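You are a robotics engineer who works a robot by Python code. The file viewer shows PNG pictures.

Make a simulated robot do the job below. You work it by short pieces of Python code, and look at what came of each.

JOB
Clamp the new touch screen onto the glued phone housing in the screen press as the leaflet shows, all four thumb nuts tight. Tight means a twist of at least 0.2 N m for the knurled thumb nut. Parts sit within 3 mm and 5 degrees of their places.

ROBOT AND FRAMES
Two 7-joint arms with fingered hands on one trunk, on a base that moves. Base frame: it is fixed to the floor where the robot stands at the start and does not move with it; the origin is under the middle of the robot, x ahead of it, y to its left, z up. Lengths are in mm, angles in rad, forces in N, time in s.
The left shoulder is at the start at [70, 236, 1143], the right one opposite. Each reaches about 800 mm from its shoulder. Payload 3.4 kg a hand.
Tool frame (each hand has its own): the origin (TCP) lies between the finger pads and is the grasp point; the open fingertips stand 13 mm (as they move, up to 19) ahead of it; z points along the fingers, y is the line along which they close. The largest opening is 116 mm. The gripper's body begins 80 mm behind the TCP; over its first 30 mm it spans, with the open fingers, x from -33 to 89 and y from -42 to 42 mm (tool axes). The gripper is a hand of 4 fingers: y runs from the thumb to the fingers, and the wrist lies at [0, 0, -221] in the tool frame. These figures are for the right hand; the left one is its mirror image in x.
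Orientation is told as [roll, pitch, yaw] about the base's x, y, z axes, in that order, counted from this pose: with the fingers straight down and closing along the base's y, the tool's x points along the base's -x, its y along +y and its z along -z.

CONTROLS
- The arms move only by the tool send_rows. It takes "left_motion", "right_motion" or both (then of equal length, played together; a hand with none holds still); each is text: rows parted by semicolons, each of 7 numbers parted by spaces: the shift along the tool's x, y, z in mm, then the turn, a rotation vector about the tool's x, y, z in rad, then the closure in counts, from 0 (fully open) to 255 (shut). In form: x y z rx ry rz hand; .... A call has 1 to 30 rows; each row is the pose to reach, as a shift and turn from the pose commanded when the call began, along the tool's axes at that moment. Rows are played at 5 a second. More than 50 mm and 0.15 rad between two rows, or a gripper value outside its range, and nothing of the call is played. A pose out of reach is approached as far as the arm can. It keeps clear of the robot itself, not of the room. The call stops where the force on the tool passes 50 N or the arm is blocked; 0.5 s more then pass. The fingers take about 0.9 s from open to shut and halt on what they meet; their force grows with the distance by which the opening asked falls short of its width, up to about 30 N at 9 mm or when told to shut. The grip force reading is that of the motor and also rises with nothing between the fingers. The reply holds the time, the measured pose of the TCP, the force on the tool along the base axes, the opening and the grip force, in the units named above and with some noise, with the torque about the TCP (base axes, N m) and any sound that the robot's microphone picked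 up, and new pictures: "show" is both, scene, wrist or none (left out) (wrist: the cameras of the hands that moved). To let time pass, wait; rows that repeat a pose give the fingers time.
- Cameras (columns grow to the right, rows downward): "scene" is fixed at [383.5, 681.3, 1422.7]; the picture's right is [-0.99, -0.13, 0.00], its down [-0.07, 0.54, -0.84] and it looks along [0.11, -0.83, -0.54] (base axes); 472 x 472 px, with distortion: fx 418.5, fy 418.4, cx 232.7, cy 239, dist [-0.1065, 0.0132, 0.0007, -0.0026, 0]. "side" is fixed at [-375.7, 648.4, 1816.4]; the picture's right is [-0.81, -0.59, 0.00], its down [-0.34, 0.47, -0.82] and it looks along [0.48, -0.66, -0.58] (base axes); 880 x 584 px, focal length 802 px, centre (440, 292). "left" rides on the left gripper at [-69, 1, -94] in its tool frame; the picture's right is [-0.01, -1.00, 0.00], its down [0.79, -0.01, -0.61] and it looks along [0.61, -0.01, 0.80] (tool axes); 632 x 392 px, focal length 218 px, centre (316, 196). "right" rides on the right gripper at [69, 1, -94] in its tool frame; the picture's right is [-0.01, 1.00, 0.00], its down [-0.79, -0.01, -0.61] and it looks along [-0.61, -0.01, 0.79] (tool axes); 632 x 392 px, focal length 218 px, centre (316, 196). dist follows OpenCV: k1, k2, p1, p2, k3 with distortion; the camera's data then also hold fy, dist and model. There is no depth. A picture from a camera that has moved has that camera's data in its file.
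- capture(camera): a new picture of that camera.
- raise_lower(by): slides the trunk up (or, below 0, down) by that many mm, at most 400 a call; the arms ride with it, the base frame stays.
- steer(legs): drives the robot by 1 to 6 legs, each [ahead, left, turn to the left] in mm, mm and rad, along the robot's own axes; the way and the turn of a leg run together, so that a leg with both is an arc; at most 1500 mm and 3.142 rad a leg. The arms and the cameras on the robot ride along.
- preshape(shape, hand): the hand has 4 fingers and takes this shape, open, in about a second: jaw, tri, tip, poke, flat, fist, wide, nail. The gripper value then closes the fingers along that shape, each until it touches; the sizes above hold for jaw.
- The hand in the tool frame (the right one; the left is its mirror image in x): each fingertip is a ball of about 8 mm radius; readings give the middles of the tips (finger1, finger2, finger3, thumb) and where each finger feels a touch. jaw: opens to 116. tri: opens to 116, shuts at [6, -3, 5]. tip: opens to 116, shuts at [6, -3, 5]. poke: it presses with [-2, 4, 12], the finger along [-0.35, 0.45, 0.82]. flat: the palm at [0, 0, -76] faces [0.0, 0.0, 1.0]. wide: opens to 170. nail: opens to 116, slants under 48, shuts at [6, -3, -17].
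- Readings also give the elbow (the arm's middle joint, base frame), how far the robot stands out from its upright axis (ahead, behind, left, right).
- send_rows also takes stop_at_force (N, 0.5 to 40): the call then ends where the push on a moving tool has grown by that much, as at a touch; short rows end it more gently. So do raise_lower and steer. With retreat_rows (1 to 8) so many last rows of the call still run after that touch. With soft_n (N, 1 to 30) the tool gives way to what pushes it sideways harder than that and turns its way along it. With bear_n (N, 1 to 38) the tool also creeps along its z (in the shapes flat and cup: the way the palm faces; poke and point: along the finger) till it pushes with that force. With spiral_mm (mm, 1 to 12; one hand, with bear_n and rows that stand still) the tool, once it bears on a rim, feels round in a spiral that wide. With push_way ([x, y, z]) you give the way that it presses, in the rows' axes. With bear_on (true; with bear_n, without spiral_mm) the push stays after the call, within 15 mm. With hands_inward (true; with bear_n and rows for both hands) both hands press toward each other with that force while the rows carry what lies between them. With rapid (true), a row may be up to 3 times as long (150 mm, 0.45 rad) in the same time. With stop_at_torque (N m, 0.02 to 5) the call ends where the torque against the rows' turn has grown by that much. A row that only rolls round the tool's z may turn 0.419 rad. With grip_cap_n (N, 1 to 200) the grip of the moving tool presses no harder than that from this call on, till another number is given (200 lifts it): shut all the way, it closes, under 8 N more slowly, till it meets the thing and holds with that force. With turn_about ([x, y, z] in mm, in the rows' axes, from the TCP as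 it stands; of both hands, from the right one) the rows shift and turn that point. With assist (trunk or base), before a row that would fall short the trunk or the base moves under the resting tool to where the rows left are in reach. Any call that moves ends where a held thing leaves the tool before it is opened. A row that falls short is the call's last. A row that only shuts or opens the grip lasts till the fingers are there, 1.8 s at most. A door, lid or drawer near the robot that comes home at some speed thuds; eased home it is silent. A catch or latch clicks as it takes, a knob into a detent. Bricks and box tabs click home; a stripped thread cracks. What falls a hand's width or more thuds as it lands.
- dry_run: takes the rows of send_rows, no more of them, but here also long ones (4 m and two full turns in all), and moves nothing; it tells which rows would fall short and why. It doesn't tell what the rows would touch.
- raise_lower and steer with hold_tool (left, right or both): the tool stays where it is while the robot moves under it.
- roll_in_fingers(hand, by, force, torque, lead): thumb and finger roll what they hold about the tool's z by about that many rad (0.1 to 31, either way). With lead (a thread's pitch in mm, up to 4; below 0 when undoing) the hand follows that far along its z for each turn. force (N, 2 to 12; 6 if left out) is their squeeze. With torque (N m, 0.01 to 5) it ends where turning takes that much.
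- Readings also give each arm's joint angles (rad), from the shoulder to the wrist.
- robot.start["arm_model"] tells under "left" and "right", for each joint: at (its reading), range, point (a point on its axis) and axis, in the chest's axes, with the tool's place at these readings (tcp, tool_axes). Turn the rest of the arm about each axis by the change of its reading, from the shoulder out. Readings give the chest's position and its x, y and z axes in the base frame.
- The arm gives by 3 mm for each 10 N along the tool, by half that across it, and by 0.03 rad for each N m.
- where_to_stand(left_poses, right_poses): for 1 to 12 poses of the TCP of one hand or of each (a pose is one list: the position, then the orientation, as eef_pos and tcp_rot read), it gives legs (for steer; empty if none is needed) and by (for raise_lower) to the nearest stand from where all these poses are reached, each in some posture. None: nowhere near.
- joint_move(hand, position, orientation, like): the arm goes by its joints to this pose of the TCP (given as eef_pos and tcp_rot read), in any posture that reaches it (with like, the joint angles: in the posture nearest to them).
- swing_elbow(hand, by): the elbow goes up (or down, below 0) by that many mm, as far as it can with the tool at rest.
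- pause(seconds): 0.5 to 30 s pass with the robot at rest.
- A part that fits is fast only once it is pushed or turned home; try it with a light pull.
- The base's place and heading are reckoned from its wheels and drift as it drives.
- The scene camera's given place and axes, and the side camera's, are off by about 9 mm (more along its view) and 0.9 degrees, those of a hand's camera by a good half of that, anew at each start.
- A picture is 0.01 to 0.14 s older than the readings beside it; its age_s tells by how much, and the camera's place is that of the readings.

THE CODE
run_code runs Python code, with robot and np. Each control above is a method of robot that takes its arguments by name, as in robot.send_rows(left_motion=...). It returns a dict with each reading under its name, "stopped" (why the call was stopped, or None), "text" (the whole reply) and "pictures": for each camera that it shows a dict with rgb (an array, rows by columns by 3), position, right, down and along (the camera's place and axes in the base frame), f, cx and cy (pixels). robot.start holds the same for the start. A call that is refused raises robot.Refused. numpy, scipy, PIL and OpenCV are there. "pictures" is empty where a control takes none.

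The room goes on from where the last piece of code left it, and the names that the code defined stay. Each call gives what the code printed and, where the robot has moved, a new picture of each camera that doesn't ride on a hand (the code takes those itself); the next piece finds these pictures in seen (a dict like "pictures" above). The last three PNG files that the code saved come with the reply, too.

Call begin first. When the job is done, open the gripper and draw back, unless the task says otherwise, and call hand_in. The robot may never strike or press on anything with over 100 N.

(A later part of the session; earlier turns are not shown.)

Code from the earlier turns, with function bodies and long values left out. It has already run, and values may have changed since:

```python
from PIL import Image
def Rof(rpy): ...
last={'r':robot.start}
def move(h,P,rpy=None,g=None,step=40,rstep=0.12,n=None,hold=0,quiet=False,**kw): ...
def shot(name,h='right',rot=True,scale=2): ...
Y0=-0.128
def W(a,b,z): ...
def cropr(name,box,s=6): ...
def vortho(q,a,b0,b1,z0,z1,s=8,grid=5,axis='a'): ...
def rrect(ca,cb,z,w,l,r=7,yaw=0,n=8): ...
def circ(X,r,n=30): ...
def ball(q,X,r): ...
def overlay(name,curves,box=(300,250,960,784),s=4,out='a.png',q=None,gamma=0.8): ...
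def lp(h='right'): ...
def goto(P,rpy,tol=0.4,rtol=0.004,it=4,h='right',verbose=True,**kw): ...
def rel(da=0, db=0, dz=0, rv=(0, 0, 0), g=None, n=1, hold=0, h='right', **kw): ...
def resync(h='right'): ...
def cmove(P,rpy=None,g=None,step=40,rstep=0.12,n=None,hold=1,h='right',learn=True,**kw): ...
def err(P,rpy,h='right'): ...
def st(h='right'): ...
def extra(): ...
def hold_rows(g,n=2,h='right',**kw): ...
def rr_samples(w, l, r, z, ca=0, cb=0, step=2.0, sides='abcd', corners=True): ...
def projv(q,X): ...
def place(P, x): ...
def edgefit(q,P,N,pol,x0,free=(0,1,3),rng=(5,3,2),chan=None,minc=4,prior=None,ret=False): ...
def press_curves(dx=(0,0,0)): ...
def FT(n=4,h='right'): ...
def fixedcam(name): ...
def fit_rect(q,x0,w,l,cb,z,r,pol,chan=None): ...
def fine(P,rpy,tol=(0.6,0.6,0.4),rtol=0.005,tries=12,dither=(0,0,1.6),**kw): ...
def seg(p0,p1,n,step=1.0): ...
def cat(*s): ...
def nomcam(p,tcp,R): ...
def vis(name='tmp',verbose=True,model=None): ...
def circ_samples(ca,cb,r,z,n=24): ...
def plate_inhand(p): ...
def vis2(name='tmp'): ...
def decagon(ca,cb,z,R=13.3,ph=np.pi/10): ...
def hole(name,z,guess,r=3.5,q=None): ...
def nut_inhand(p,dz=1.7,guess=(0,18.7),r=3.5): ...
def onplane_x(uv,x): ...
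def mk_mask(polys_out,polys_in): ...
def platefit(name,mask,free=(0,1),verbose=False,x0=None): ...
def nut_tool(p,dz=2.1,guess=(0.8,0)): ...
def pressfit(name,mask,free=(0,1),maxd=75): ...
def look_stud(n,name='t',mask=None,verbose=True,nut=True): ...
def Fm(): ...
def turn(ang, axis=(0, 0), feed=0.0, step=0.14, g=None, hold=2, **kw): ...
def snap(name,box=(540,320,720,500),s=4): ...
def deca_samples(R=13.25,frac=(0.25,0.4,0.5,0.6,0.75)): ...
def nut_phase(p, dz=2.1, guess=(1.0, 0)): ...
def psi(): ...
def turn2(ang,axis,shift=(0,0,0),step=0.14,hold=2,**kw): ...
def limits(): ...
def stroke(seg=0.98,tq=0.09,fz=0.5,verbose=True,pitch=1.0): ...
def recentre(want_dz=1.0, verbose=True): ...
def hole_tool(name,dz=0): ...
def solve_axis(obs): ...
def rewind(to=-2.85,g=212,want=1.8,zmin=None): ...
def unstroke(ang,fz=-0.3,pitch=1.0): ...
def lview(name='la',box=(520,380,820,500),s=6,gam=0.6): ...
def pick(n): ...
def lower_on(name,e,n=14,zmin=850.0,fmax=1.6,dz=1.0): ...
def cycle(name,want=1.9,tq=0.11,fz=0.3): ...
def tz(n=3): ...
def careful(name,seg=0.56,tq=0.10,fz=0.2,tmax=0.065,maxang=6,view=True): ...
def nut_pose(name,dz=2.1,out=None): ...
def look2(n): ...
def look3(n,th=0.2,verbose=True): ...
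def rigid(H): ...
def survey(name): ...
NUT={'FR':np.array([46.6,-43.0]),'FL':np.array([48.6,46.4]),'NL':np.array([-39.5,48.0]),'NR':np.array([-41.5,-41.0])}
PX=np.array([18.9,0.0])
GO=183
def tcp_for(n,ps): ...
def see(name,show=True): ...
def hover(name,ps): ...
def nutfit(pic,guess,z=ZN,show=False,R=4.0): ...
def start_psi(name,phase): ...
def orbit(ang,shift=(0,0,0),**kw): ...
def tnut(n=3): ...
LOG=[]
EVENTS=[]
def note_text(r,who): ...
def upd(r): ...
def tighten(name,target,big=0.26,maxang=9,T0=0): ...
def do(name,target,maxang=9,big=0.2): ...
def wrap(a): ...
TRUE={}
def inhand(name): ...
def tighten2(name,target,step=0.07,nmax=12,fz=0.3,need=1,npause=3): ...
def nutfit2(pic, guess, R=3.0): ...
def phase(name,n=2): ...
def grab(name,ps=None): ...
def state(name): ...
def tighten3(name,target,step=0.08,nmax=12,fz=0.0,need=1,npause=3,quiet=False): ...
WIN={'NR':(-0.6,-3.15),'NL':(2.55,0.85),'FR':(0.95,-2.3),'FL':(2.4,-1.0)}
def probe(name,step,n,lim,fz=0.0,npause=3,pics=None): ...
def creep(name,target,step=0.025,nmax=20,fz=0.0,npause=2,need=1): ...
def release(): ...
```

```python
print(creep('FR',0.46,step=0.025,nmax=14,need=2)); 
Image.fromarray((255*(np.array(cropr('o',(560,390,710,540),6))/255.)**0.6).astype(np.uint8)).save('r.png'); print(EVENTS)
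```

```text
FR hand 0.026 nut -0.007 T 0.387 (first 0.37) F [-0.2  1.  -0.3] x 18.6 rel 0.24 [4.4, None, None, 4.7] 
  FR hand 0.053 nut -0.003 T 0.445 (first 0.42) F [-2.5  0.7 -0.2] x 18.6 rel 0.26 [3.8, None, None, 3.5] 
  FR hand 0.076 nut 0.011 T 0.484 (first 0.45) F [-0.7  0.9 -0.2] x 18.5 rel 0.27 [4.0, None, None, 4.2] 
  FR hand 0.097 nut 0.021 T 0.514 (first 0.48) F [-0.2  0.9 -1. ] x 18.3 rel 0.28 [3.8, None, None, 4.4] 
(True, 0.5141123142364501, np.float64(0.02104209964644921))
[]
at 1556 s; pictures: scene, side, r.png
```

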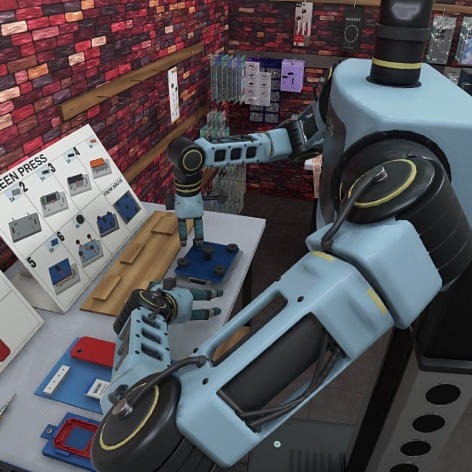

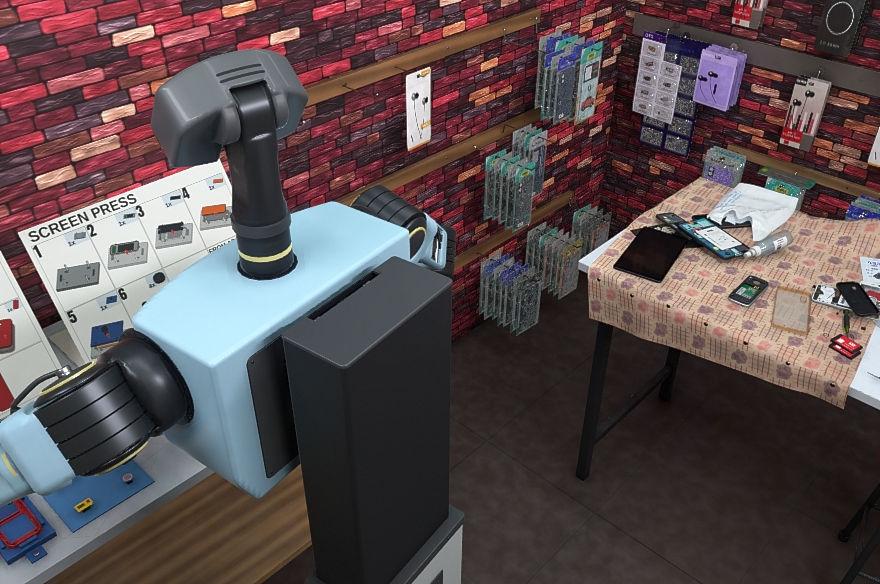

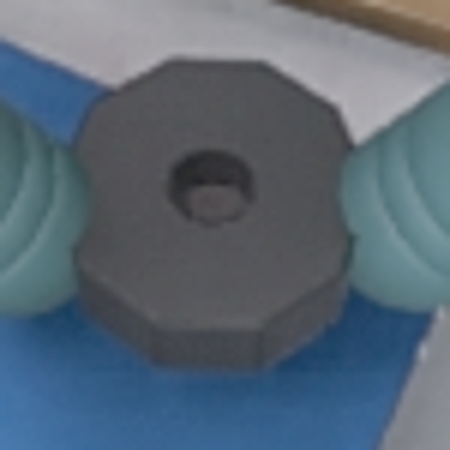

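```python
probe('FR',-0.06,8,0.2,npause=2); print(EVENTS)
```

```text
FR psi 0.46 turned -0.027 phase 0.099 T 0.385 F [-0.2  1.  -0.3] in hand [18.5 -0.1 -0. ] rel 0.263 [18.4, 17.2, 4.6] [19.6, -17.5, 3.5] [[17.9, 11.7, 4.3], None, None, [19.0, -13.4, 4.0]]
  FR psi 0.52 turned -0.031 phase 0.103 T 0.269 F [ 0.2 -1.6 -3. ] in hand [19.  -0.4 -0. ] rel 0.207 [18.4, 17.2, 4.6] [19.6, -17.5, 3.5] [[18.3, 12.2, 4.4], None, None, [20.8, -13.0, 2.7]]
  FR psi 0.58 turned -0.038 phase 0.109 T 0.183 F [ 0.4 -0.3 -0.5] in hand [19.4 -0.5 -0.2] rel 0.157 [18.3, 16.5, 3.5] [20.0, -18.2, 4.5] [[17.7, 12.4, 4.2], None, None, [19.8, -13.3, 3.7]]
  FR psi 0.63 turned -0.009 phase 0.080 T -0.004 F [-1.  -0.  -0.3] in hand [19.6 -0.5 -0.9] rel 0.074 [18.3, 16.5, 3.5] [20.0, -18.2, 4.5] [[19.2, 11.3, 3.2], None, None, [20.2, -12.5, 3.6]]
  FR psi 0.69 turned -0.024 phase 0.096 T -0.150 F [2.1 0.  0.2] in hand [19.5 -0.8 -0.8] rel 0.033 [18.3, 16.5, 3.5] [20.0, -18.2, 4.5] [[18.5, 12.2, 3.9], None, None, [19.5, -13.1, 4.5]]
  FR psi 0.74 turned -0.024 phase 0.096 T -0.215 F [-0.5  0.1  0.1] in hand [19.7 -0.7 -0.9] rel -0.021 [18.3, 16.5, 3.5] [20.0, -18.2, 4.5] [[19.8, 12.3, 3.9], None, None, [18.0, -13.7, 3.7]]
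[]
at 1568 s; pictures: scene, side
```

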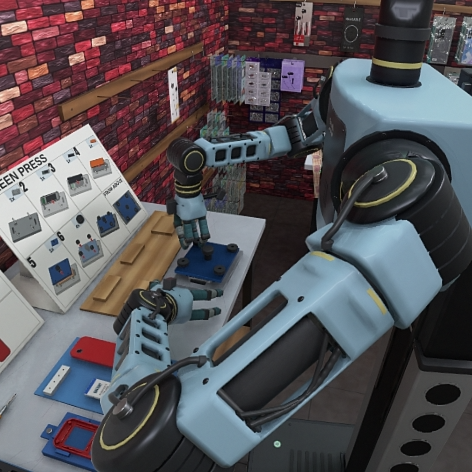

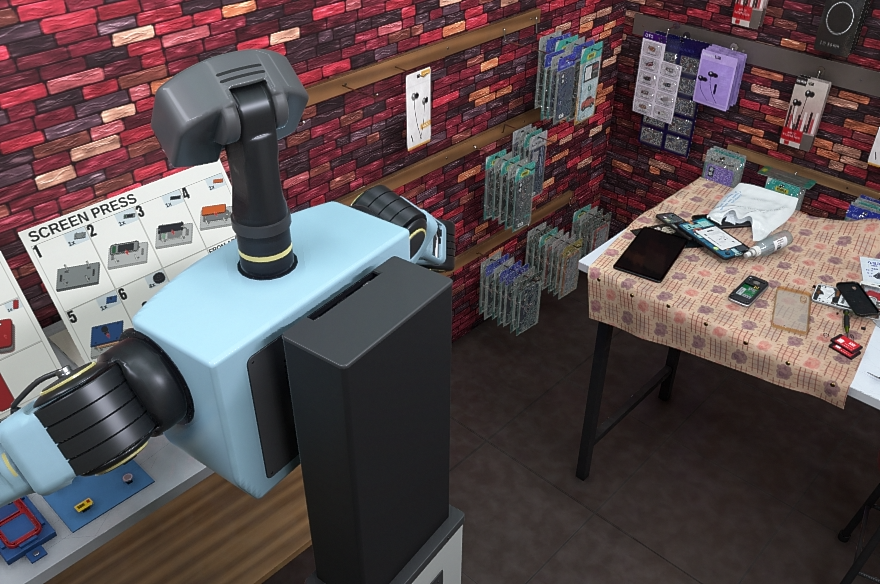

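```python
orbit(0.1,step=0.05,hold=0); print(tnut(2))
release()
hover('NL',WIN['NL'][0]-0.3); im=grab('NL')
print(creep('NL',0.43,step=0.055,nmax=26,need=2)); lview('la',(480,340,860,540),5).save('l.png')
Image.fromarray((255*(np.array(cropr('o',(560,390,710,540),6))/255.)**0.6).astype(np.uint8)).save('r.png'); print(EVENTS)
```

```text
-0.019602680072163415
 open 34.6 None [-0.5  0.1 -0.7]
t 1581.2 [-50.8  64.3 865.6] [-0.002  0.005  2.252] F [1.1, -0.5, 0.0] T [0.0, -0.02, 0.0] gap 34.6 gf 0.1 stop None
[0.452, 0.857, -1.012, 2.342, 0.827, -1.735, -2.478]
 see NL nut [-37.7  50.5] phase 0.04 sc 1.99 err [1.24 0.84] z 865.7 F [-0.1 -0.1  0.2] None
 see NL nut [-38.7  51.6] phase 0.21 sc 2.21 err [-0.97  0.21] z 866.1 F [ 0.3 -0.2  0.7] None
 see NL nut [-37.8  51.4] phase 0.21 sc 2.05 err [ 0.44 -0.27] z 851.4 F [-0.2  0.1  0.2] None
 see NL nut [-38.2  50.5] phase 0.21 sc 1.98 err [-0.25  0.53] z 851.2 F [0.2 0.2 0.5] None
 see NL nut [-37.3  51.9] phase 0.18 sc 2.01 err [-0.22  0.68] z 851.9 F [ 0.  -0.1  0.3] None
 see NL nut [-37.7  52.5] phase 0.21 sc 2.07 err [-0.37 -0.48] z 850.3 F [ 0.5  0.  -0.4] None
 see NL nut [-37.7  52.5] phase 0.21 sc 2.07 err [-0.31 -0.17] z 849.8 F [-0.3  0.2  0.2] None
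 see NL nut [-37.8  51.8] phase 0.18 sc 2.04 err [-0.5  -0.42] z 848.3 F [-0.2 -0.1  0.2] None
 see NL nut [-37.3  51.8] phase 0.21 sc 2.04 err [ 0.   -0.42] z 848.3 F [ 0.1 -0.1  0. ] None
 see NL nut [-37.6  51.6] phase 0.21 sc 2.03 err [-0.31  0.76] z 849.2 F [0.1 0.1 0.8] [None, None, None, [21.8, -27.3, 13.6]]
 grip [-44.5  68.5 848.9] 30.2 [[19.9, 17.8, 5.2], [-18.8, 3.9, 4.0], [-19.1, -4.8, 3.4], [18.6, -16.9, 3.9]] [[18.2, 13.7, 5.5], None, None, [18.8, -11.2, 4.6]] [1.  0.1 2.7] [0.03, 0.01, 0.14] phase open 0.184 shut 0.183
  NL hand 0.050 nut 0.070 T 0.114 (first 0.08) F [2.3 1.6 0.1] x 19.9 rel 0.09 [4.7, None, None, 4.1] 
  NL hand 0.109 nut 0.163 T 0.022 (first 0.00) F [ 0.3 -1.3 -0.3] x 19.9 rel 0.06 [4.9, None, None, 4.7] 
  NL hand 0.167 nut 0.228 T 0.142 (first 0.10) F [ 0.2 -1.8  0.2] x 20.1 rel 0.05 [4.8, None, None, 4.4] 
  NL hand 0.221 nut 0.205 T 0.099 (first 0.05) F [1.4 0.8 1.4] x 19.8 rel 0.13 [5.0, None, None, 3.8] 
  NL hand 0.271 nut 0.283 T 0.111 (first 0.18) F [0.1 0.6 1.2] x 19.5 rel 0.10 [4.0, None, None, 3.6] 
  NL hand 0.331 nut 0.371 T 0.093 (first 0.09) F [-0.6 -0.6  0. ] x 19.5 rel 0.08 [4.1, None, None, 3.4] 
  NL hand 0.383 nut 0.432 T 0.123 (first 0.15) F [ 1.2 -1.8  0.1] x 20.1 rel 0.07 [4.0, None, None, 3.6] 
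  NL hand 0.438 nut 0.452 T 0.150 (first 0.17) F [ 1.2 -1.9 -0.3] x 20.1 rel 0.11 [4.2, None, None, 4.1] 
  NL hand 0.488 nut 0.470 T 0.132 (first 0.16) F [-0.6 -0.1  0.3] x 19.3 rel 0.14 [3.9, None, None, 3.8] 
  NL hand 0.542 nut 0.555 T 0.153 (first 0.18) F [-0.6 -0.1  1.1] x 20.2 rel 0.11 [4.4, None, None, 4.8] 
  NL hand 0.601 nut 0.369 T 0.149 (first 0.17) F [-1.6 -0.2  0.2] x 19.6 rel -0.27 [4.6, None, None, 4.4] 
  NL hand 0.650 nut 0.676 T 0.154 (first 0.15) F [-1.2 -0.4 -0.2] x 20.1 rel 0.10 [4.2, None, None, 3.4] 
  NL hand 0.709 nut 0.753 T 0.144 (first 0.16) F [-1.3 -2.2  0.2] x 20.3 rel 0.08 [3.7, None, None, 4.4] 
  NL hand 0.763 nut 0.805 T 0.141 (first 0.16) F [-1.4 -1.2  0.2] x 20.5 rel 0.08 [4.0, None, None, 4.4] 
  NL hand 0.822 nut 0.859 T 0.145 (first 0.20) F [-1.1 -0.6  0.9] x 20.3 rel 0.08 [4.1, None, None, 4.8] 
  NL hand 0.872 nut 0.918 T 0.168 (first 0.18) F [ 0.2  0.4 -0.2] x 20.0 rel 0.08 [3.9, None, None, 4.1] 
  NL hand 0.921 nut 0.889 T 0.315 (first 0.30) F [ 0.7 -0.3  1.3] x 19.8 rel 0.16 [4.3, None, None, 5.8] 
  NL hand 0.971 nut 0.790 T 0.415 (first 0.40) F [-2.1  1.2 -0.2] x 19.7 rel 0.31 [3.4, None, None, 4.1] 
  NL hand 1.025 nut 0.829 T 0.524 (first 0.52) F [-3.  -0.3  0.3] x 19.7 rel -0.31 [4.2, None, None, 5.2] 
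(True, 0.5241959344559634, np.float64(0.8285584771077243))
[]
at 1630 s; pictures: scene, side, l.png, r.png
```

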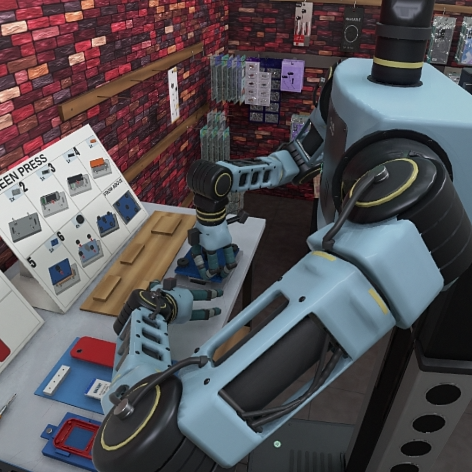

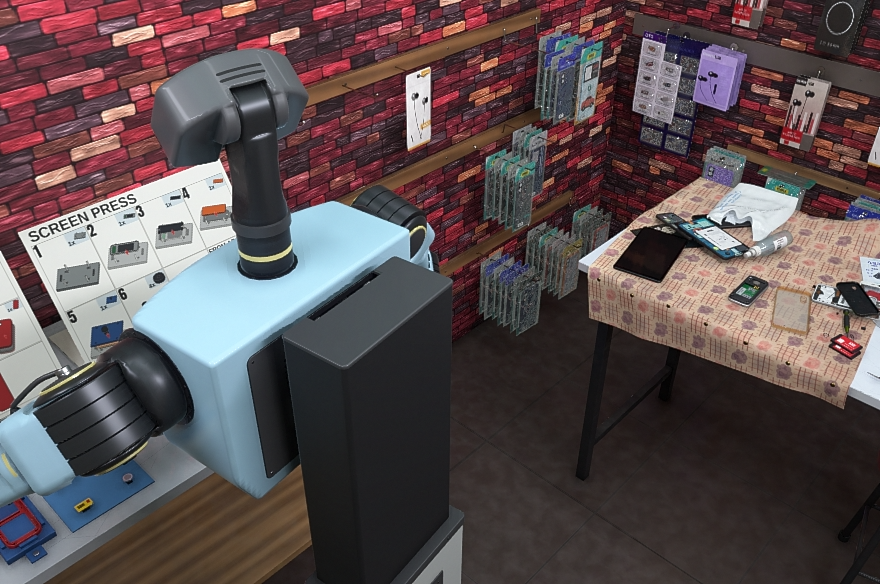

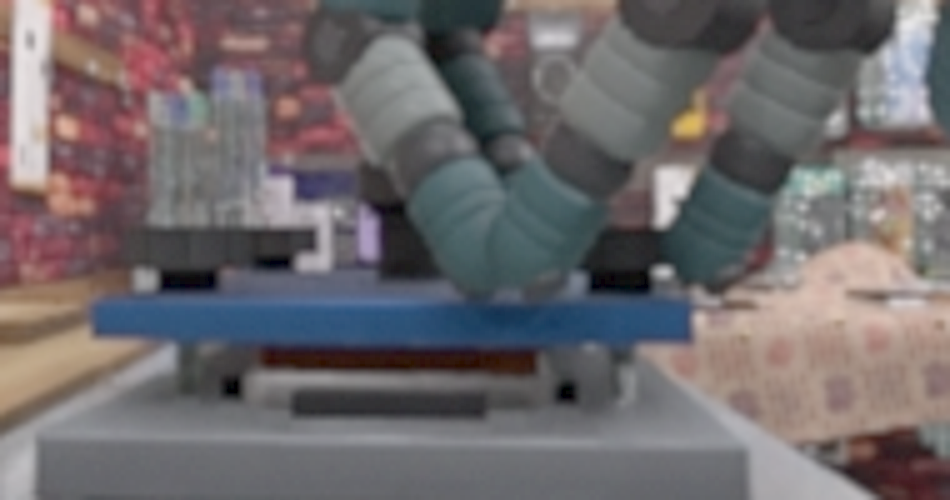

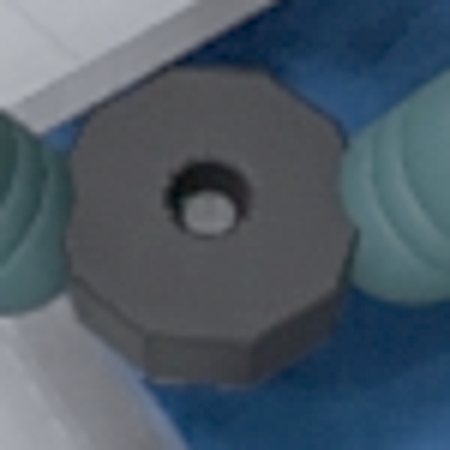

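```python
def release():
    T=tnut(1); F=Fm(); orbit(-np.clip(T/2.4,0,0.2),(0.15*F[0],0.15*F[1],0.1*F[2]),step=0.07,hold=0)
    hold_rows(GO,5); r=last['r']; tips=np.array(r['right_fingertips'])
    print(' open',r['right_finger_gap'],r.get('right_touch'),Fm().round(1))
    assert np.abs(tips[:,1]).min()>21 and np.hypot(*Fm()[:2])<3
    r=rel(0,0,16,n=3,hold=0,stop_at_force=6); assert not r['stopped']
    rel(0,0,886-lp()[0][2],n=2)
release()
hover('NR',WIN['NR'][0]-0.3); im=grab('NR')
print(creep('NR',0.43,step=0.05,nmax=24,need=2)); lview('la',(480,340,860,540),5).save('l.png')
Image.fromarray((255*(np.array(cropr('o',(560,390,710,540),6))/255.)**0.6).astype(np.uint8)).save('r.png'); print(EVENTS)
```

```text
open 33.2 None [ 0.1  0.5 -0.6]
t 1641.5 [-29.4 -54.8 864.6] [ 0.    -0.001 -0.9  ] F [-0.9, -0.2, 0.1] T [-0.02, 0.02, 0.0] gap 33.2 gf 0.1 stop None
[-0.201, 1.035, -0.232, 2.365, 0.888, -1.655, 0.227]
 see NR nut [-43.4 -38.2] phase 0.36 sc 2.13 err [-2.21  1.8 ] z 864.6 F [ 0.2  0.3 -0.6] None
 see NR nut [-43.8 -37.9] phase 0.41 sc 2.19 err [0.62 0.05] z 864.5 F [ 0.7 -0.  -0.4] None
 see NR nut [-41.8 -39.1] phase 0.38 sc 2.17 err [ 0.87 -1.71] z 854.4 F [-0.2  0.1 -0.1] None
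 see NR nut [-43.8 -38.3] phase 0.39 sc 2.29 err [-0.26  0.06] z 849.0 F [ 0.2 -0.  -0.3] None
 see NR nut [-41.9 -38.4] phase 0.38 sc 2.23 err [-0.56  1.17] z 847.4 F [-0.1 -0.1  0.1] None
 see NR nut [-42.  -38.4] phase 0.34 sc 2.24 err [-0.52  0.69] z 847.4 F [-0.  -0.1  1.1] [[17.6, 26.1, 13.6], None, None, None]
 grip [-31.5 -54.4 848.5] 30.2 [[18.3, 18.3, 4.5], [-18.0, 3.9, 2.5], [-18.9, -4.4, 2.3], [18.9, -16.8, 2.6]] [[19.5, 14.2, 4.7], None, None, [17.7, -13.3, 2.8]] [ 0.1 -0.2  1.4] [0.04, -0.09, -0.05] phase open 0.348 shut 0.359
  NR hand 0.042 nut -0.012 T -0.002 (first 0.01) F [-2.2  0.3 -0.1] x 19.0 rel 0.06 [4.3, None, None, 3.0] 
  NR hand 0.091 nut 0.003 T 0.070 (first 0.06) F [-3.1 -1.1  0.4] x 18.8 rel 0.09 [4.1, None, None, 2.7] 
  NR hand 0.137 nut 0.017 T 0.084 (first 0.17) F [-0.5  1.2  0.2] x 18.7 rel 0.12 [4.1, None, None, 2.5] 
  NR hand 0.186 nut 0.050 T 0.149 (first 0.16) F [-0.4  1.8  0.1] x 18.7 rel 0.14 [3.8, None, None, 3.1] 
  NR hand 0.236 nut 0.090 T 0.156 (first 0.16) F [ 0.7 -1.3  0.4] x 18.4 rel 0.15 [3.7, None, None, 2.9] 
  NR hand 0.289 nut 0.148 T 0.145 (first 0.13) F [ 1.3 -1.3 -0. ] x 18.4 rel 0.15 [3.1, None, None, 3.2] 
  NR hand 0.340 nut 0.201 T 0.152 (first 0.12) F [0.9 1.5 0.1] x 18.7 rel 0.15 [4.0, None, None, 2.4] 
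  NR hand 0.386 nut 0.232 T 0.132 (first 0.16) F [1.2 2.1 0. ] x 19.0 rel 0.16 [3.9, None, None, 2.7] 
  NR hand 0.438 nut 0.283 T 0.130 (first 0.18) F [ 1.6 -0.1  0. ] x 18.8 rel 0.16 [3.8, None, None, 3.3] 
  NR hand 0.488 nut 0.312 T 0.141 (first 0.16) F [ 1.6 -0.4 -0.1] x 18.7 rel 0.18 [4.5, None, None, 3.0] 
  NR hand 0.534 nut 0.377 T 0.178 (first 0.20) F [ 0.8 -0.8  0. ] x 18.7 rel 0.17 [2.6, None, None, 3.3] 
  NR hand 0.584 nut 0.406 T 0.179 (first 0.18) F [ 1.  -0.8  0.4] x 18.8 rel 0.19 [3.6, None, None, 2.5] 
  NR hand 0.636 nut 0.468 T 0.160 (first 0.16) F [ 0.7 -0.2 -3.3] x 19.0 rel 0.18 [3.0, None, None, 2.8] 
  NR hand 0.684 nut 0.461 T 0.202 (first 0.26) F [ 2.4  0.4 -0.4] x 19.0 rel 0.23 [2.7, None, None, 4.3] 
  NR hand 0.730 nut 0.466 T 0.256 (first 0.25) F [ 2.9 -0.1 -1.2] x 18.5 rel 0.28 [3.1, None, None, 3.6] 
  NR hand 0.776 nut 0.477 T 0.332 (first 0.28) F [2.4 0.5 0.1] x 18.4 rel 0.31 [3.0, None, None, 3.9] 
  NR hand 0.822 nut 0.481 T 0.355 (first 0.36) F [ 0.2 -0.3  0. ] x 18.6 rel -0.28 [3.3, None, None, 3.7] 
  NR hand 0.871 nut 0.527 T 0.407 (first 0.39) F [1.  1.3 0. ] x 19.6 rel -0.27 [2.9, None, None, 3.5] 
  NR hand 0.926 nut 0.582 T 0.406 (first 0.40) F [ 1.   0.4 -0.3] x 19.5 rel -0.27 [3.6, None, None, 3.3] 
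  NR hand 0.975 nut 0.610 T 0.433 (first 0.40) F [ 0.7 -0.4 -0. ] x 19.3 rel -0.26 [2.7, None, None, 3.6] 
  NR hand 1.030 nut 0.657 T 0.348 (first 0.33) F [1.1 0.3 0.3] x 19.0 rel -0.25 [4.0, None, None, 3.8] 
  NR hand 1.076 nut 0.659 T 0.447 (first 0.45) F [ 3.1 -0.2 -0.3] x 19.0 rel -0.20 [3.3, None, None, 4.5] 
(True, 0.4468968538483842, np.float64(0.6590641398385048))
[]
at 1690 s; pictures: scene, side, l.png, r.png
```

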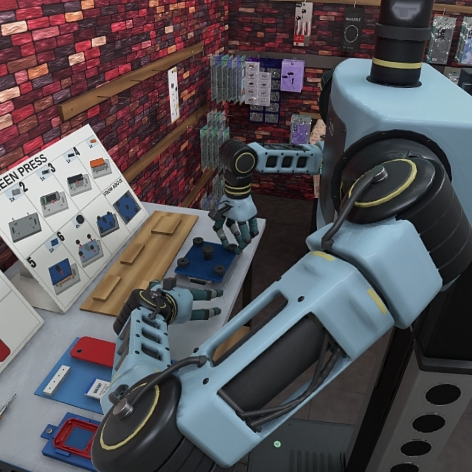

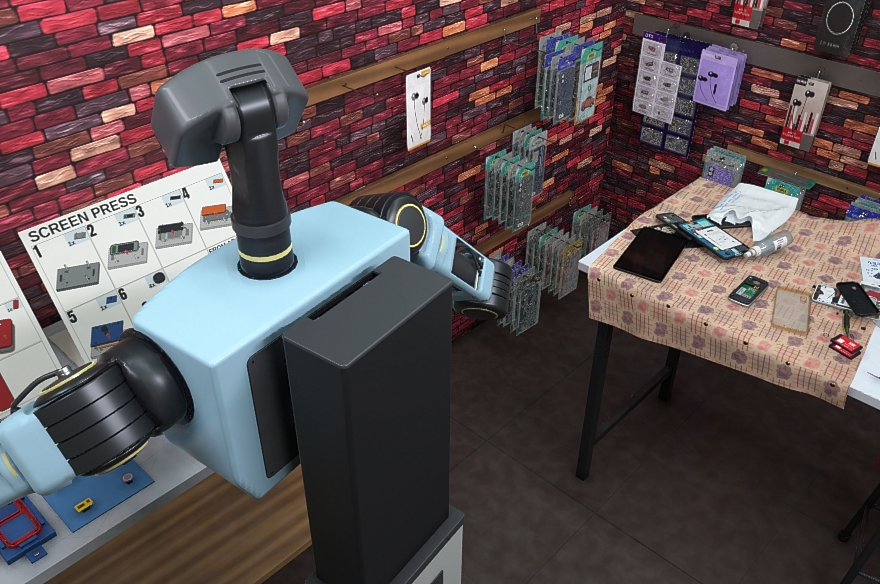

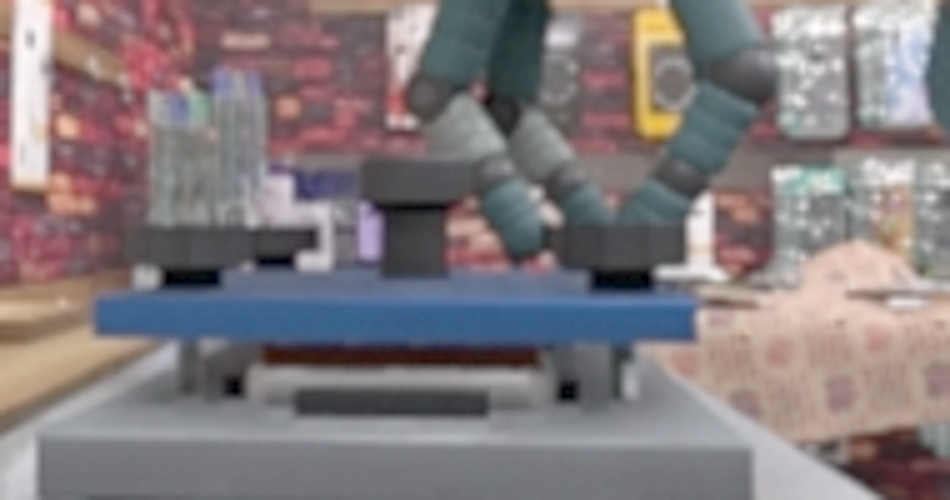

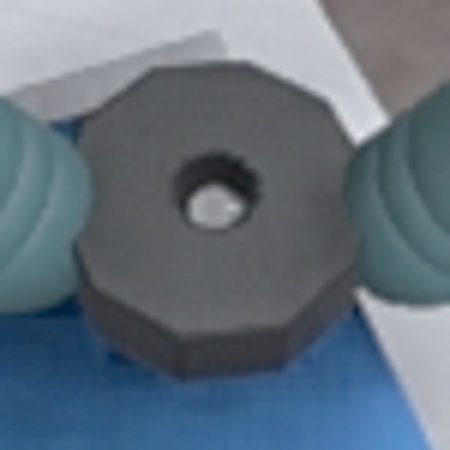

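```python
print('phase',state('NR')[1]%(np.pi/5))
print(creep('NR',0.50,step=0.05,nmax=16,need=1)); print('phase',state('NR')[1]%(np.pi/5),EVENTS, [k for k in last['r'] if not k.startswith(('left_','right_'))])
```

```text
phase 0.3287786246614844
  NR hand 0.049 nut 0.073 T 0.462 (first 0.45) F [-0.2 -0.4 -3. ] x 19.3 rel -0.22 [3.1, None, None, 4.1] 
  NR hand 0.098 nut 0.121 T 0.465 (first 0.46) F [-1.2 -2.8 -0. ] x 19.1 rel -0.22 [3.1, None, None, 4.8] 
  NR hand 0.143 nut 0.166 T 0.471 (first 0.46) F [-2.2 -2.3  0.9] x 18.9 rel -0.22 [3.7, None, None, 3.8] 
  NR hand 0.194 nut 0.212 T 0.447 (first 0.46) F [-1.2 -0.3  1.8] x 19.1 rel -0.22 [3.2, None, None, 4.5] 
  NR hand 0.245 nut 0.249 T 0.481 (first 0.49) F [ 0.2 -2.1  1. ] x 18.9 rel -0.20 [3.0, None, None, 3.5] 
  NR hand 0.291 nut 0.284 T 0.492 (first 0.54) F [-0.9 -0.2  0.2] x 19.0 rel -0.19 [3.1, None, None, 3.9] 
  NR hand 0.347 nut 0.432 T 0.285 (first 0.33) F [-0.8 -0.3 -0.5] x 19.3 rel -0.28 [2.9, None, None, 4.2] 
  NR hand 0.401 nut 0.428 T 0.364 (first 0.36) F [ 0.1 -0.2  0.1] x 19.1 rel -0.23 [2.7, None, None, 3.1] 
  NR hand 0.447 nut 0.426 T 0.451 (first 0.44) F [-0.6  1.6  0.8] x 19.0 rel -0.18 [3.1, None, None, 3.7] 
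  NR hand 0.494 nut 0.412 T 0.555 (first 0.52) F [-0.   2.4  0.7] x 19.0 rel -0.12 [3.7, None, None, 4.3] 
(True, 0.5546943027167466, np.float64(0.4124709249480949))
phase 0.5413619472366201 [] ['stopped', 'text', 'time_s', 'trunk travel left (down, up)', 'robot x, y, heading', 'stands out', 'chest position', 'chest axes', 'pictures']
at 1711 s; pictures: scene, side
```

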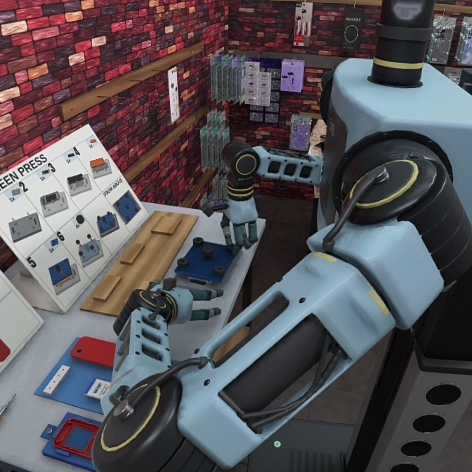

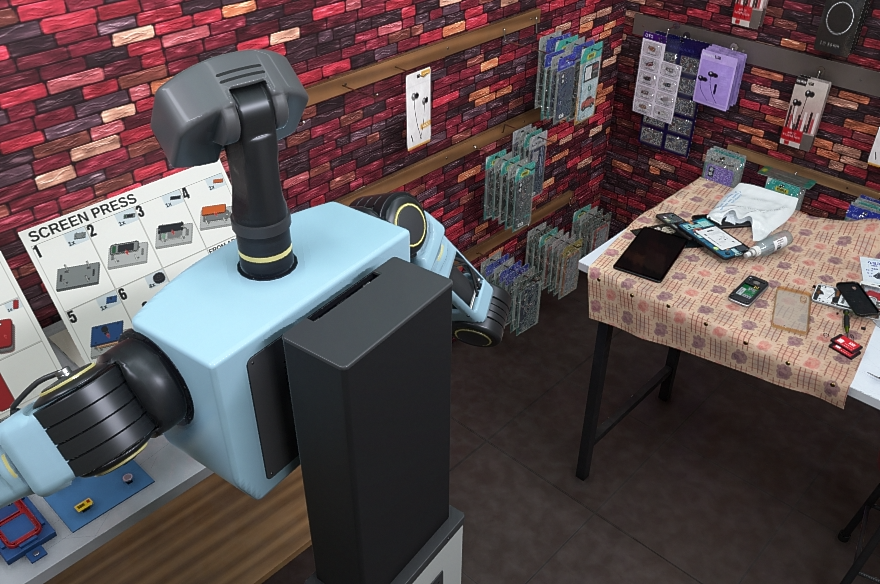

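```python
release()
r=upd(robot.swing_elbow(hand='right',by=110)); print(r['right_elbow'],r['right_joint angles'],lp())
hover('FL',WIN['FL'][0]-0.3); im=grab('FL')
print(creep('FL',0.36,step=0.045,nmax=24,need=2)); lview('la',(480,340,860,540),5).save('l.png')
Image.fromarray((255*(np.array(cropr('o',(560,390,710,540),6))/255.)**0.6).astype(np.uint8)).save('r.png'); print(EVENTS)
```

```text
open 33.6 [[20.7, 32.9, 14.1], None, None, None] [-0.8  0.3  2.3]
[273.5, -368.9, 1149.2] [-0.162, 1.326, -0.319, 2.482, 1.04, -1.482, 1.808] (array([-54.2, -53. , 885.2]), array([-0.005, -0.002, -2.294]))
t 1728.0 [ 38.8  61.9 865.2] [0.003 0.006 2.107] F [-0.8, 1.2, -0.2] T [0.02, 0.03, -0.03] gap 31.8 gf 0.1 stop None
[0.606, 0.759, -0.96, 2.035, 0.923, -1.723, -2.538]
 see FL nut [49.4 44.3] phase 0.61 sc 1.96 err [ 0.95 -1.28] z 865.3 F [0.3 0.2 0.1] None
 see FL nut [50.7 46.6] phase 0.49 sc 1.89 err [-0.4 -0.4] z 864.9 F [0.6 0.3 0.5] None
 see FL nut [50.2 45.3] phase 0.47 sc 1.79 err [ 0.39 -0.08] z 851.0 F [ 0.5 -0.2 -0.6] None
 see FL nut [49.7 46.7] phase 0.56 sc 1.83 err [-0.74  0.71] z 852.0 F [ 0.1  0.5 -0.2] None
 see FL nut [49.8 47.5] phase 0.49 sc 1.76 err [-1.5   1.25] z 852.8 F [-0.1 -0.1 -0.2] None
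 see FL nut [50.  45.2] phase 0.53 sc 1.80 err [ 0.97 -1.02] z 849.8 F [ 0.3 -0.2 -0.3] None
 see FL nut [50.9 46.7] phase 0.56 sc 1.83 err [-0.16  0.43] z 850.6 F [ 0.1 -0.3 -0.1] None
 see FL nut [50.  46.1] phase 0.56 sc 1.79 err [ 0.34 -0.73] z 849.3 F [-0.4  0.  -0. ] None
 see FL nut [49.6 47.7] phase 0.58 sc 1.82 err [-0.06  0.91] z 850.9 F [-0.  -0.1 -0. ] None
 see FL nut [50.  46.1] phase 0.53 sc 1.76 err [ 0.31 -0.43] z 849.2 F [ 0.1 -0.3  0.6] None
 see FL nut [50. 46.] phase 0.53 sc 1.77 err [ 0.41 -0.44] z 848.8 F [0.2 0.1 0.1] [None, [-13.8, 25.6, 12.4], None, None]
 grip [ 43.7  64.5 848.2] 29.5 [[18.6, 17.2, 4.5], [-19.3, 3.7, 2.5], [-18.9, -5.0, 3.5], [18.4, -17.9, 2.5]] [[20.2, 12.9, 5.5], None, None, [17.3, -12.8, 2.4]] [-0.1  0.1  0.8] [0.02, 0.07, -0.11] phase open 0.541 shut 0.585
  FL hand 0.045 nut -0.004 T -0.006 (first 0.05) F [-0.4  0.5  0. ] x 20.1 rel 0.03 [4.1, None, None, 4.1] 
  FL hand 0.084 nut -0.037 T 0.058 (first 0.07) F [-1.8  0.7  0.2] x 20.1 rel 0.10 [3.7, None, None, 3.8] 
  FL hand 0.128 nut 0.011 T 0.023 (first 0.10) F [-0.4  0.9 -0.3] x 19.6 rel 0.10 [4.4, None, None, 3.9] 
  FL hand 0.175 nut 0.021 T 0.044 (first 0.06) F [-1.3  0.5  0.3] x 19.2 rel 0.13 [4.0, None, None, 2.7] 
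  FL hand 0.219 nut -0.000 T 0.102 (first 0.10) F [-1.3  0.1  0. ] x 19.5 rel 0.20 [4.4, None, None, 2.2] 
  FL hand 0.260 nut 0.048 T 0.145 (first 0.16) F [-1.1  0.8  0.3] x 19.7 rel 0.19 [4.4, None, None, 3.2] 
  FL hand 0.305 nut 0.106 T 0.087 (first 0.12) F [-1.7  0.2 -0.2] x 19.7 rel 0.18 [4.0, None, None, 2.6] 
  FL hand 0.346 nut 0.060 T 0.158 (first 0.21) F [-1.4 -0.2  0. ] x 20.2 rel 0.27 [4.0, None, None, 3.7] 
  FL hand 0.390 nut 0.078 T 0.192 (first 0.20) F [-1.1 -0.7 -0.2] x 20.2 rel 0.29 [4.5, None, None, 3.6] 
  FL hand 0.436 nut 0.127 T 0.364 (first 0.32) F [-2.4 -0.2  0. ] x 19.8 rel 0.29 [3.2, None, None, 3.6] 
  FL hand 0.482 nut 0.109 T 0.313 (first 0.41) F [-2.9 -1.1  0. ] x 19.8 rel -0.27 [4.3, None, None, 3.2] 
  FL hand 0.516 nut 0.108 T 0.484 (first 0.46) F [-3.  -0.3 -0.1] x 19.8 rel -0.24 [3.9, None, None, 2.1] 
(True, 0.48376991365404787, np.float64(0.1080503438970078))
[]
at 1765 s; pictures: scene, side, l.png, r.png
```

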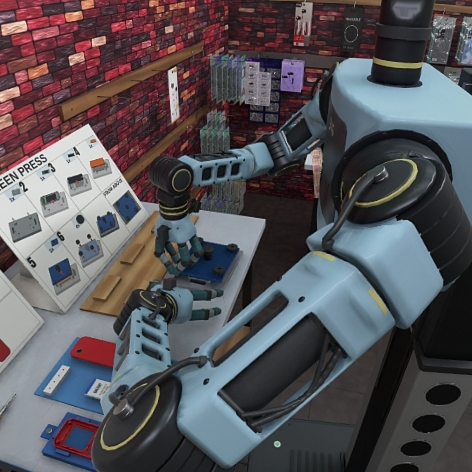

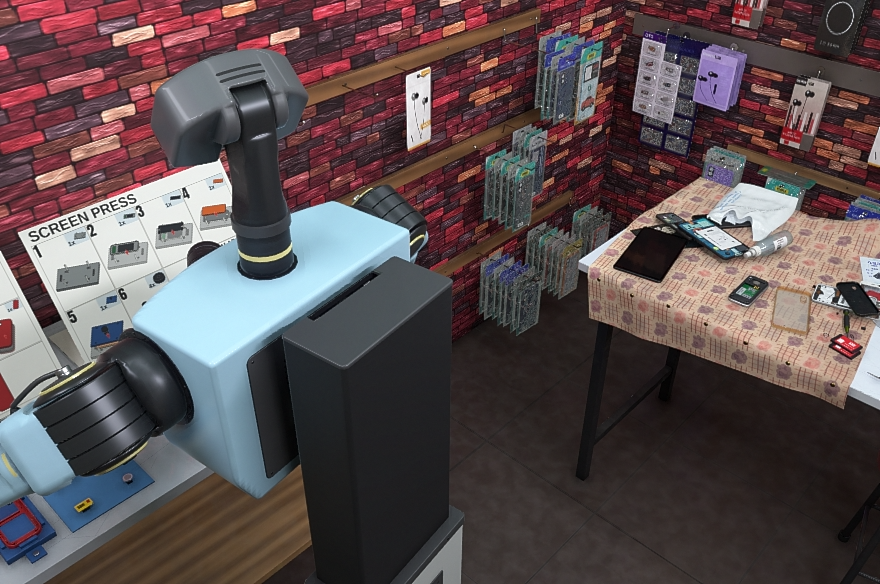

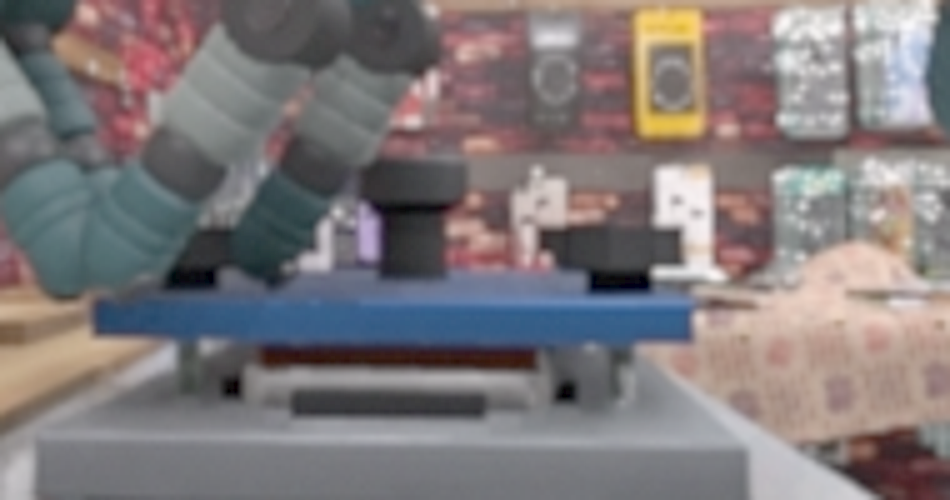

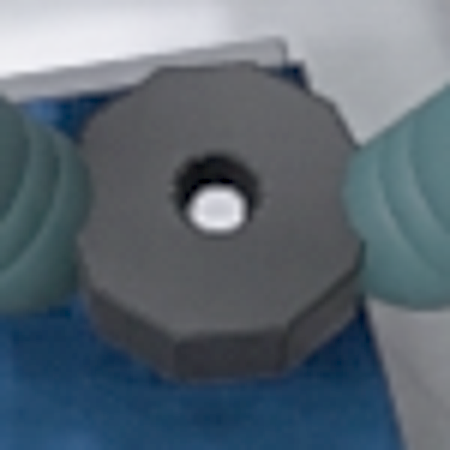

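```python
release()
hover('FR',WIN['FR'][0]-0.3); im=grab('FR')
print(creep('FR',0.30,step=0.045,nmax=24,need=1)); 
Image.fromarray((255*(np.array(cropr('o',(560,390,710,540),6))/255.)**0.6).astype(np.uint8)).save('r.png'); print(EVENTS)
```

```text
open 34.3 [[17.2, 33.7, 14.7], None, None, None] [-0.2 -0.3  2. ]
t 1775.1 [ 61.  -32.6 866.2] [ 0.001 -0.001  0.649] F [0.3, -1.1, -0.1] T [0.02, 0.02, 0.0] gap 32.9 gf 0.1 stop None
[0.29, 0.881, -0.531, 2.032, 0.916, -1.726, -1.4]
 see FR nut [ 44.7 -43.2] phase 0.10 sc 2.39 err [-1.18  0.82] z 866.2 F [ 0.5 -0.1 -0.2] None
 see FR nut [ 44.6 -44.2] phase 0.10 sc 2.21 err [ 0.1  -1.35] z 865.1 F [-0.3  0.2  1. ] None
 see FR nut [ 44.7 -42.6] phase 0.10 sc 2.20 err [ 0.38 -0.11] z 854.7 F [ 0.4 -0.2  0. ] None
 see FR nut [ 43.8 -43.4] phase 0.07 sc 2.35 err [-1.    0.65] z 849.5 F [ 0.   0.3 -0.3] None
 see FR nut [ 44.2 -43.6] phase 0.07 sc 2.29 err [-0.06  0.18] z 848.4 F [-0.1 -0.1 -0.2] [[16.5, 26.9, 13.8], None, None, None]
 grip [ 58.3 -31.  847.9] 29.8 [[20.1, 16.9, 3.9], [-18.6, 5.4, 3.5], [-19.6, -4.2, 2.6], [18.6, -16.4, 2.4]] [[18.1, 13.7, 5.0], None, None, [18.0, -11.9, 2.6]] [-0.1  0.4  0.9] [0.02, 0.01, -0.03] phase open 0.089 shut 0.104
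  FR hand 0.042 nut 0.000 T 0.038 (first 0.06) F [-2.4  0.3  0.2] x 20.0 rel 0.04 [5.3, None, None, 2.8] 
  FR hand 0.083 nut 0.034 T 0.109 (first 0.09) F [-2.5 -0.8 -0.2] x 20.0 rel 0.05 [5.0, None, None, 3.4] 
  FR hand 0.119 nut 0.034 T 0.150 (first 0.15) F [-1.8  0.9  0.5] x 19.4 rel 0.10 [5.1, None, None, 2.8] 
  FR hand 0.160 nut 0.005 T 0.227 (first 0.26) F [-0.3  1.   1.5] x 19.0 rel 0.17 [5.2, None, None, 3.6] 
  FR hand 0.198 nut 0.013 T 0.377 (first 0.36) F [-0.2  0.9  0.1] x 19.1 rel 0.20 [4.0, None, None, 2.9] 
(True, 0.37731103345869677, np.float64(0.012785322118065379))
[]
at 1790 s; pictures: scene, side, r.png
```

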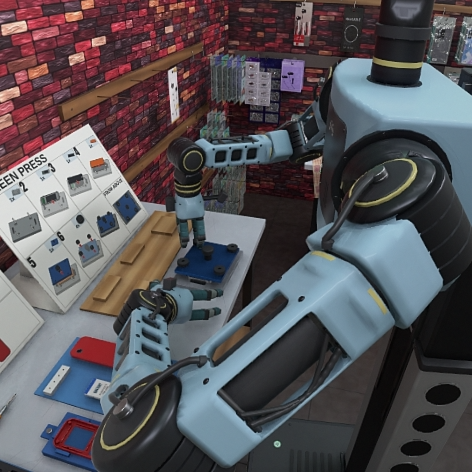

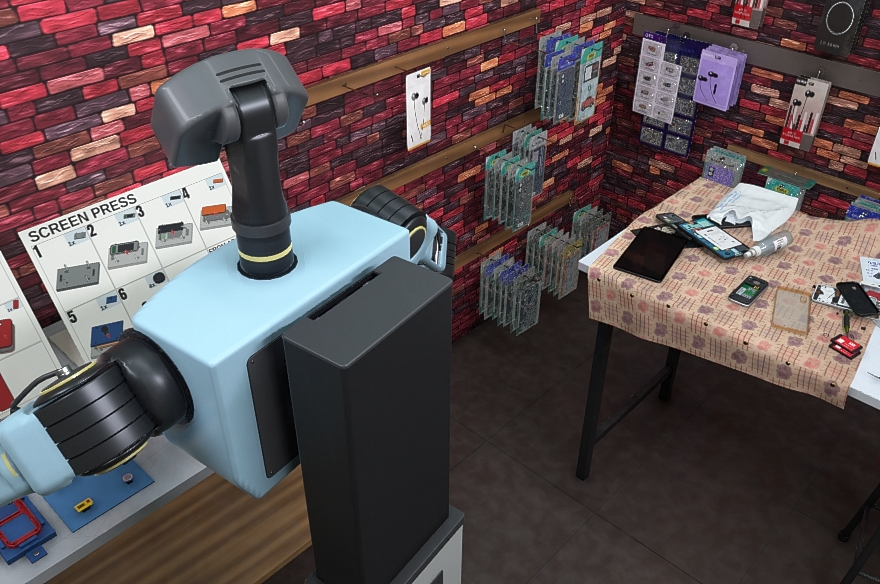

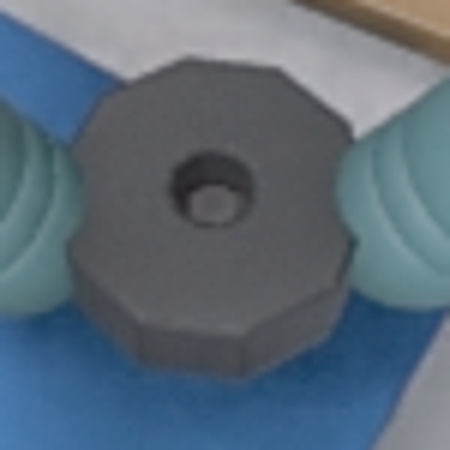

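```python
release()
hover('NL',WIN['NL'][0]-0.3); im=grab('NL')
print(creep('NL',0.30,step=0.04,nmax=26,need=1)); 
Image.fromarray((255*(np.array(cropr('o',(560,390,710,540),6))/255.)**0.6).astype(np.uint8)).save('r.png'); print(EVENTS)
```

```text
open 33.7 [[17.9, 32.0, 14.3], [-18.8, 27.0, 14.1], None, None] [ 0.  -0.3  2.6]
t 1800.7 [-50.3  64.3 865.4] [0.001 0.007 2.249] F [-0.2, -0.2, -0.1] T [0.01, 0.0, 0.0] gap 31.4 gf 0.0 stop None
[0.438, 0.843, -0.998, 2.337, 0.819, -1.751, -2.484]
 see NL nut [-37.5  49.7] phase 0.00 sc 2.04 err [1.   0.15] z 865.5 F [ 0.1  0.3 -0.3] None
 see NL nut [-37.6  50.6] phase 0.53 sc 1.91 err [-1.05  0.76] z 866.1 F [-0.5 -0.5  0.4] None
 see NL nut [-38.8  51. ] phase 0.00 sc 1.93 err [-0.5  -1.16] z 853.7 F [0.3 0.4 0.1] None
 see NL nut [-37.2  50.4] phase 0.07 sc 1.83 err [0.45 0.35] z 848.4 F [ 0.1 -0.2  0.1] None
 see NL nut [-37.1  51.2] phase 0.00 sc 1.82 err [0.6  0.22] z 849.3 F [ 0.1 -0.2  0.2] [[23.2, 27.4, 13.8], None, None, None]
 grip [-53.4  62.9 848.2] 30.0 [[19.1, 18.4, 4.3], [-19.1, 5.6, 3.6], [-19.1, -4.4, 3.9], [19.1, -18.1, 4.0]] [[20.1, 13.1, 4.3], None, None, [19.4, -13.2, 2.7]] [-0.1  0.   0.3] [0.0, 0.07, 0.06] phase open 0.620 shut 0.006
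  NL hand 0.036 nut -0.024 T 0.018 (first 0.06) F [-2.5  2.8 -0. ] x 21.3 rel 0.07 [4.5, None, None, 2.9] 
  NL hand 0.071 nut -0.007 T 0.031 (first 0.04) F [-0.9  0.3 -0.1] x 20.9 rel 0.09 [3.2, None, None, 3.9] 
  NL hand 0.113 nut 0.014 T 0.014 (first 0.05) F [-0.2  0.6  0.4] x 20.9 rel 0.11 [3.7, None, None, 4.2] 
  NL hand 0.148 nut -0.069 T -0.009 (first -0.01) F [ 1.7 -0.4  0. ] x 20.9 rel 0.23 [4.6, None, None, 3.4] 
  NL hand 0.191 nut -0.005 T 0.043 (first 0.08) F [-2.5  1.   0.2] x 20.6 rel 0.21 [3.2, None, None, 2.8] 
  NL hand 0.227 nut -0.012 T 0.101 (first 0.09) F [ 0.6 -0.5 -0. ] x 21.0 rel 0.25 [3.0, None, None, 3.0] 
  NL hand 0.265 nut -0.028 T 0.131 (first 0.08) F [-0.2 -0.7  0. ] x 20.6 rel 0.31 [3.7, None, None, 3.1] 
  NL hand 0.304 nut 0.015 T 0.147 (first 0.21) F [-0.6 -1.8 -0.6] x 20.4 rel 0.30 [3.4, None, None, 2.8] 
  NL hand 0.340 nut 0.022 T 0.197 (first 0.18) F [-0.7 -1.2 -0.2] x 20.9 rel -0.30 [3.6, None, None, 3.1] 
  NL hand 0.383 nut 0.031 T 0.211 (first 0.25) F [-1.   0.6 -0.3] x 20.4 rel -0.26 [2.8, None, None, 3.1] 
  NL hand 0.419 nut 0.032 T 0.265 (first 0.24) F [-0.7 -0.9  0.2] x 20.5 rel -0.23 [3.2, None, None, 2.3] 
  NL hand 0.459 nut 0.031 T 0.315 (first 0.31) F [-0.4  0.1 -0.2] x 20.6 rel -0.19 [3.4, None, None, 3.2] 
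(True, 0.31495105321404254, np.float64(0.0305274427888107))
[]
at 1829 s; pictures: scene, side, r.png
```

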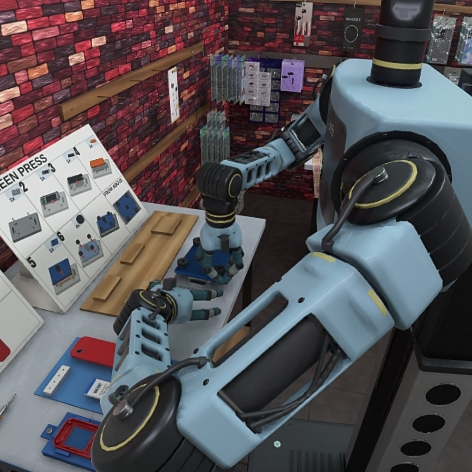

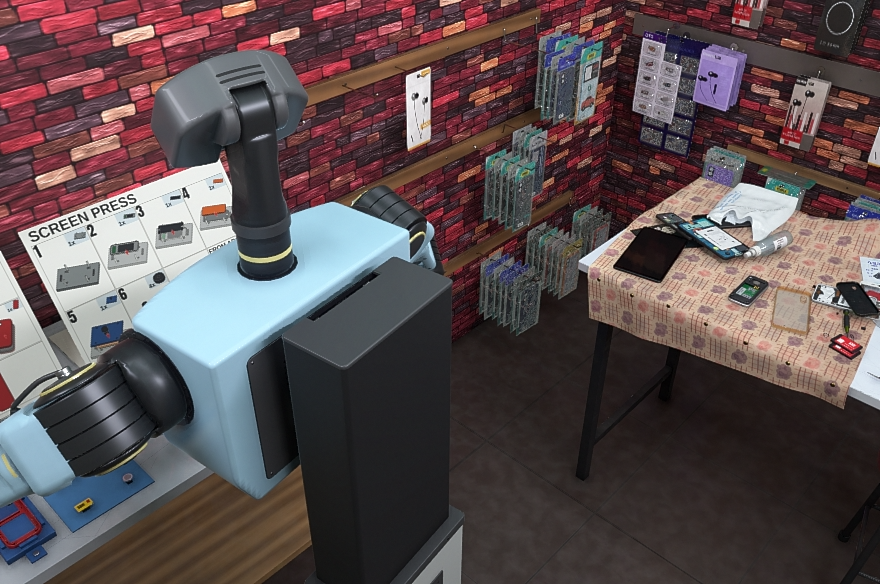

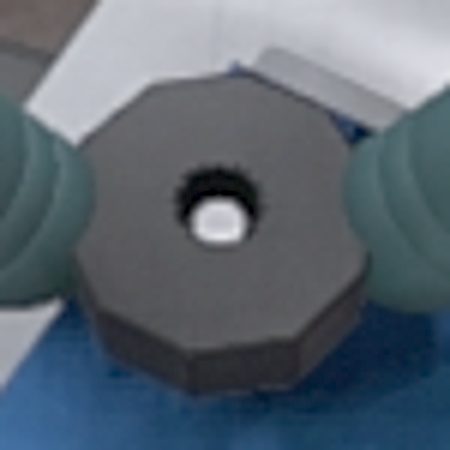

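```python
release()
turn2(-(0.0-psi()),(0,0),step=0.147,hold=0)
resync(); cmove(W(0,2,915),[0,0,Y0],g=0,step=25,hold=3); st()
p=shot('fin_top')
for k in NUT:
    x,sc,_=nutfit('fin_top',NUT[k]); print(k,x[:2].round(1),round(sc,2)); NUT[k]=x[:2]
print(rigid(NUT))
move('left',W(4,122,846),[0,1.0,Y0+np.pi/2-0.04],step=15,hold=2,stop_at_force=5,quiet=True); print(lp('left'),last['r']['stopped'])
shot('fin_side','left')
Image.fromarray((255*(np.array(cropr('fin_side',(400,340,880,600),6))/255.)**0.6).astype(np.uint8)).save('l.png')
```

```text
open 32.8 [None, None, None, [20.0, -27.5, 14.0]] [-0.3  0.1  0.7]
t 1839.9 [ -0.1   1.2 914.3] [-0.004 -0.002  0.   ] F [0.3, 0.1, -0.1] T [-0.05, 0.0, 0.01] gap 115.7 gf 0.1 stop None
FR [ 46.8 -43.9] 1.82
FL [51.6 46.5] 1.84
NL [-36.9  51.8] 2.0
NR [-42.  -39.1] 2.06
(array([4.853125, 3.815625]), np.float64(-0.05591645144940796))
(array([  3.6, 118.8, 844.3]), array([0.005, 0.999, 1.54 ])) None
at 1843 s; pictures: scene, side, fin_top.png, fin_side.png, l.png
```

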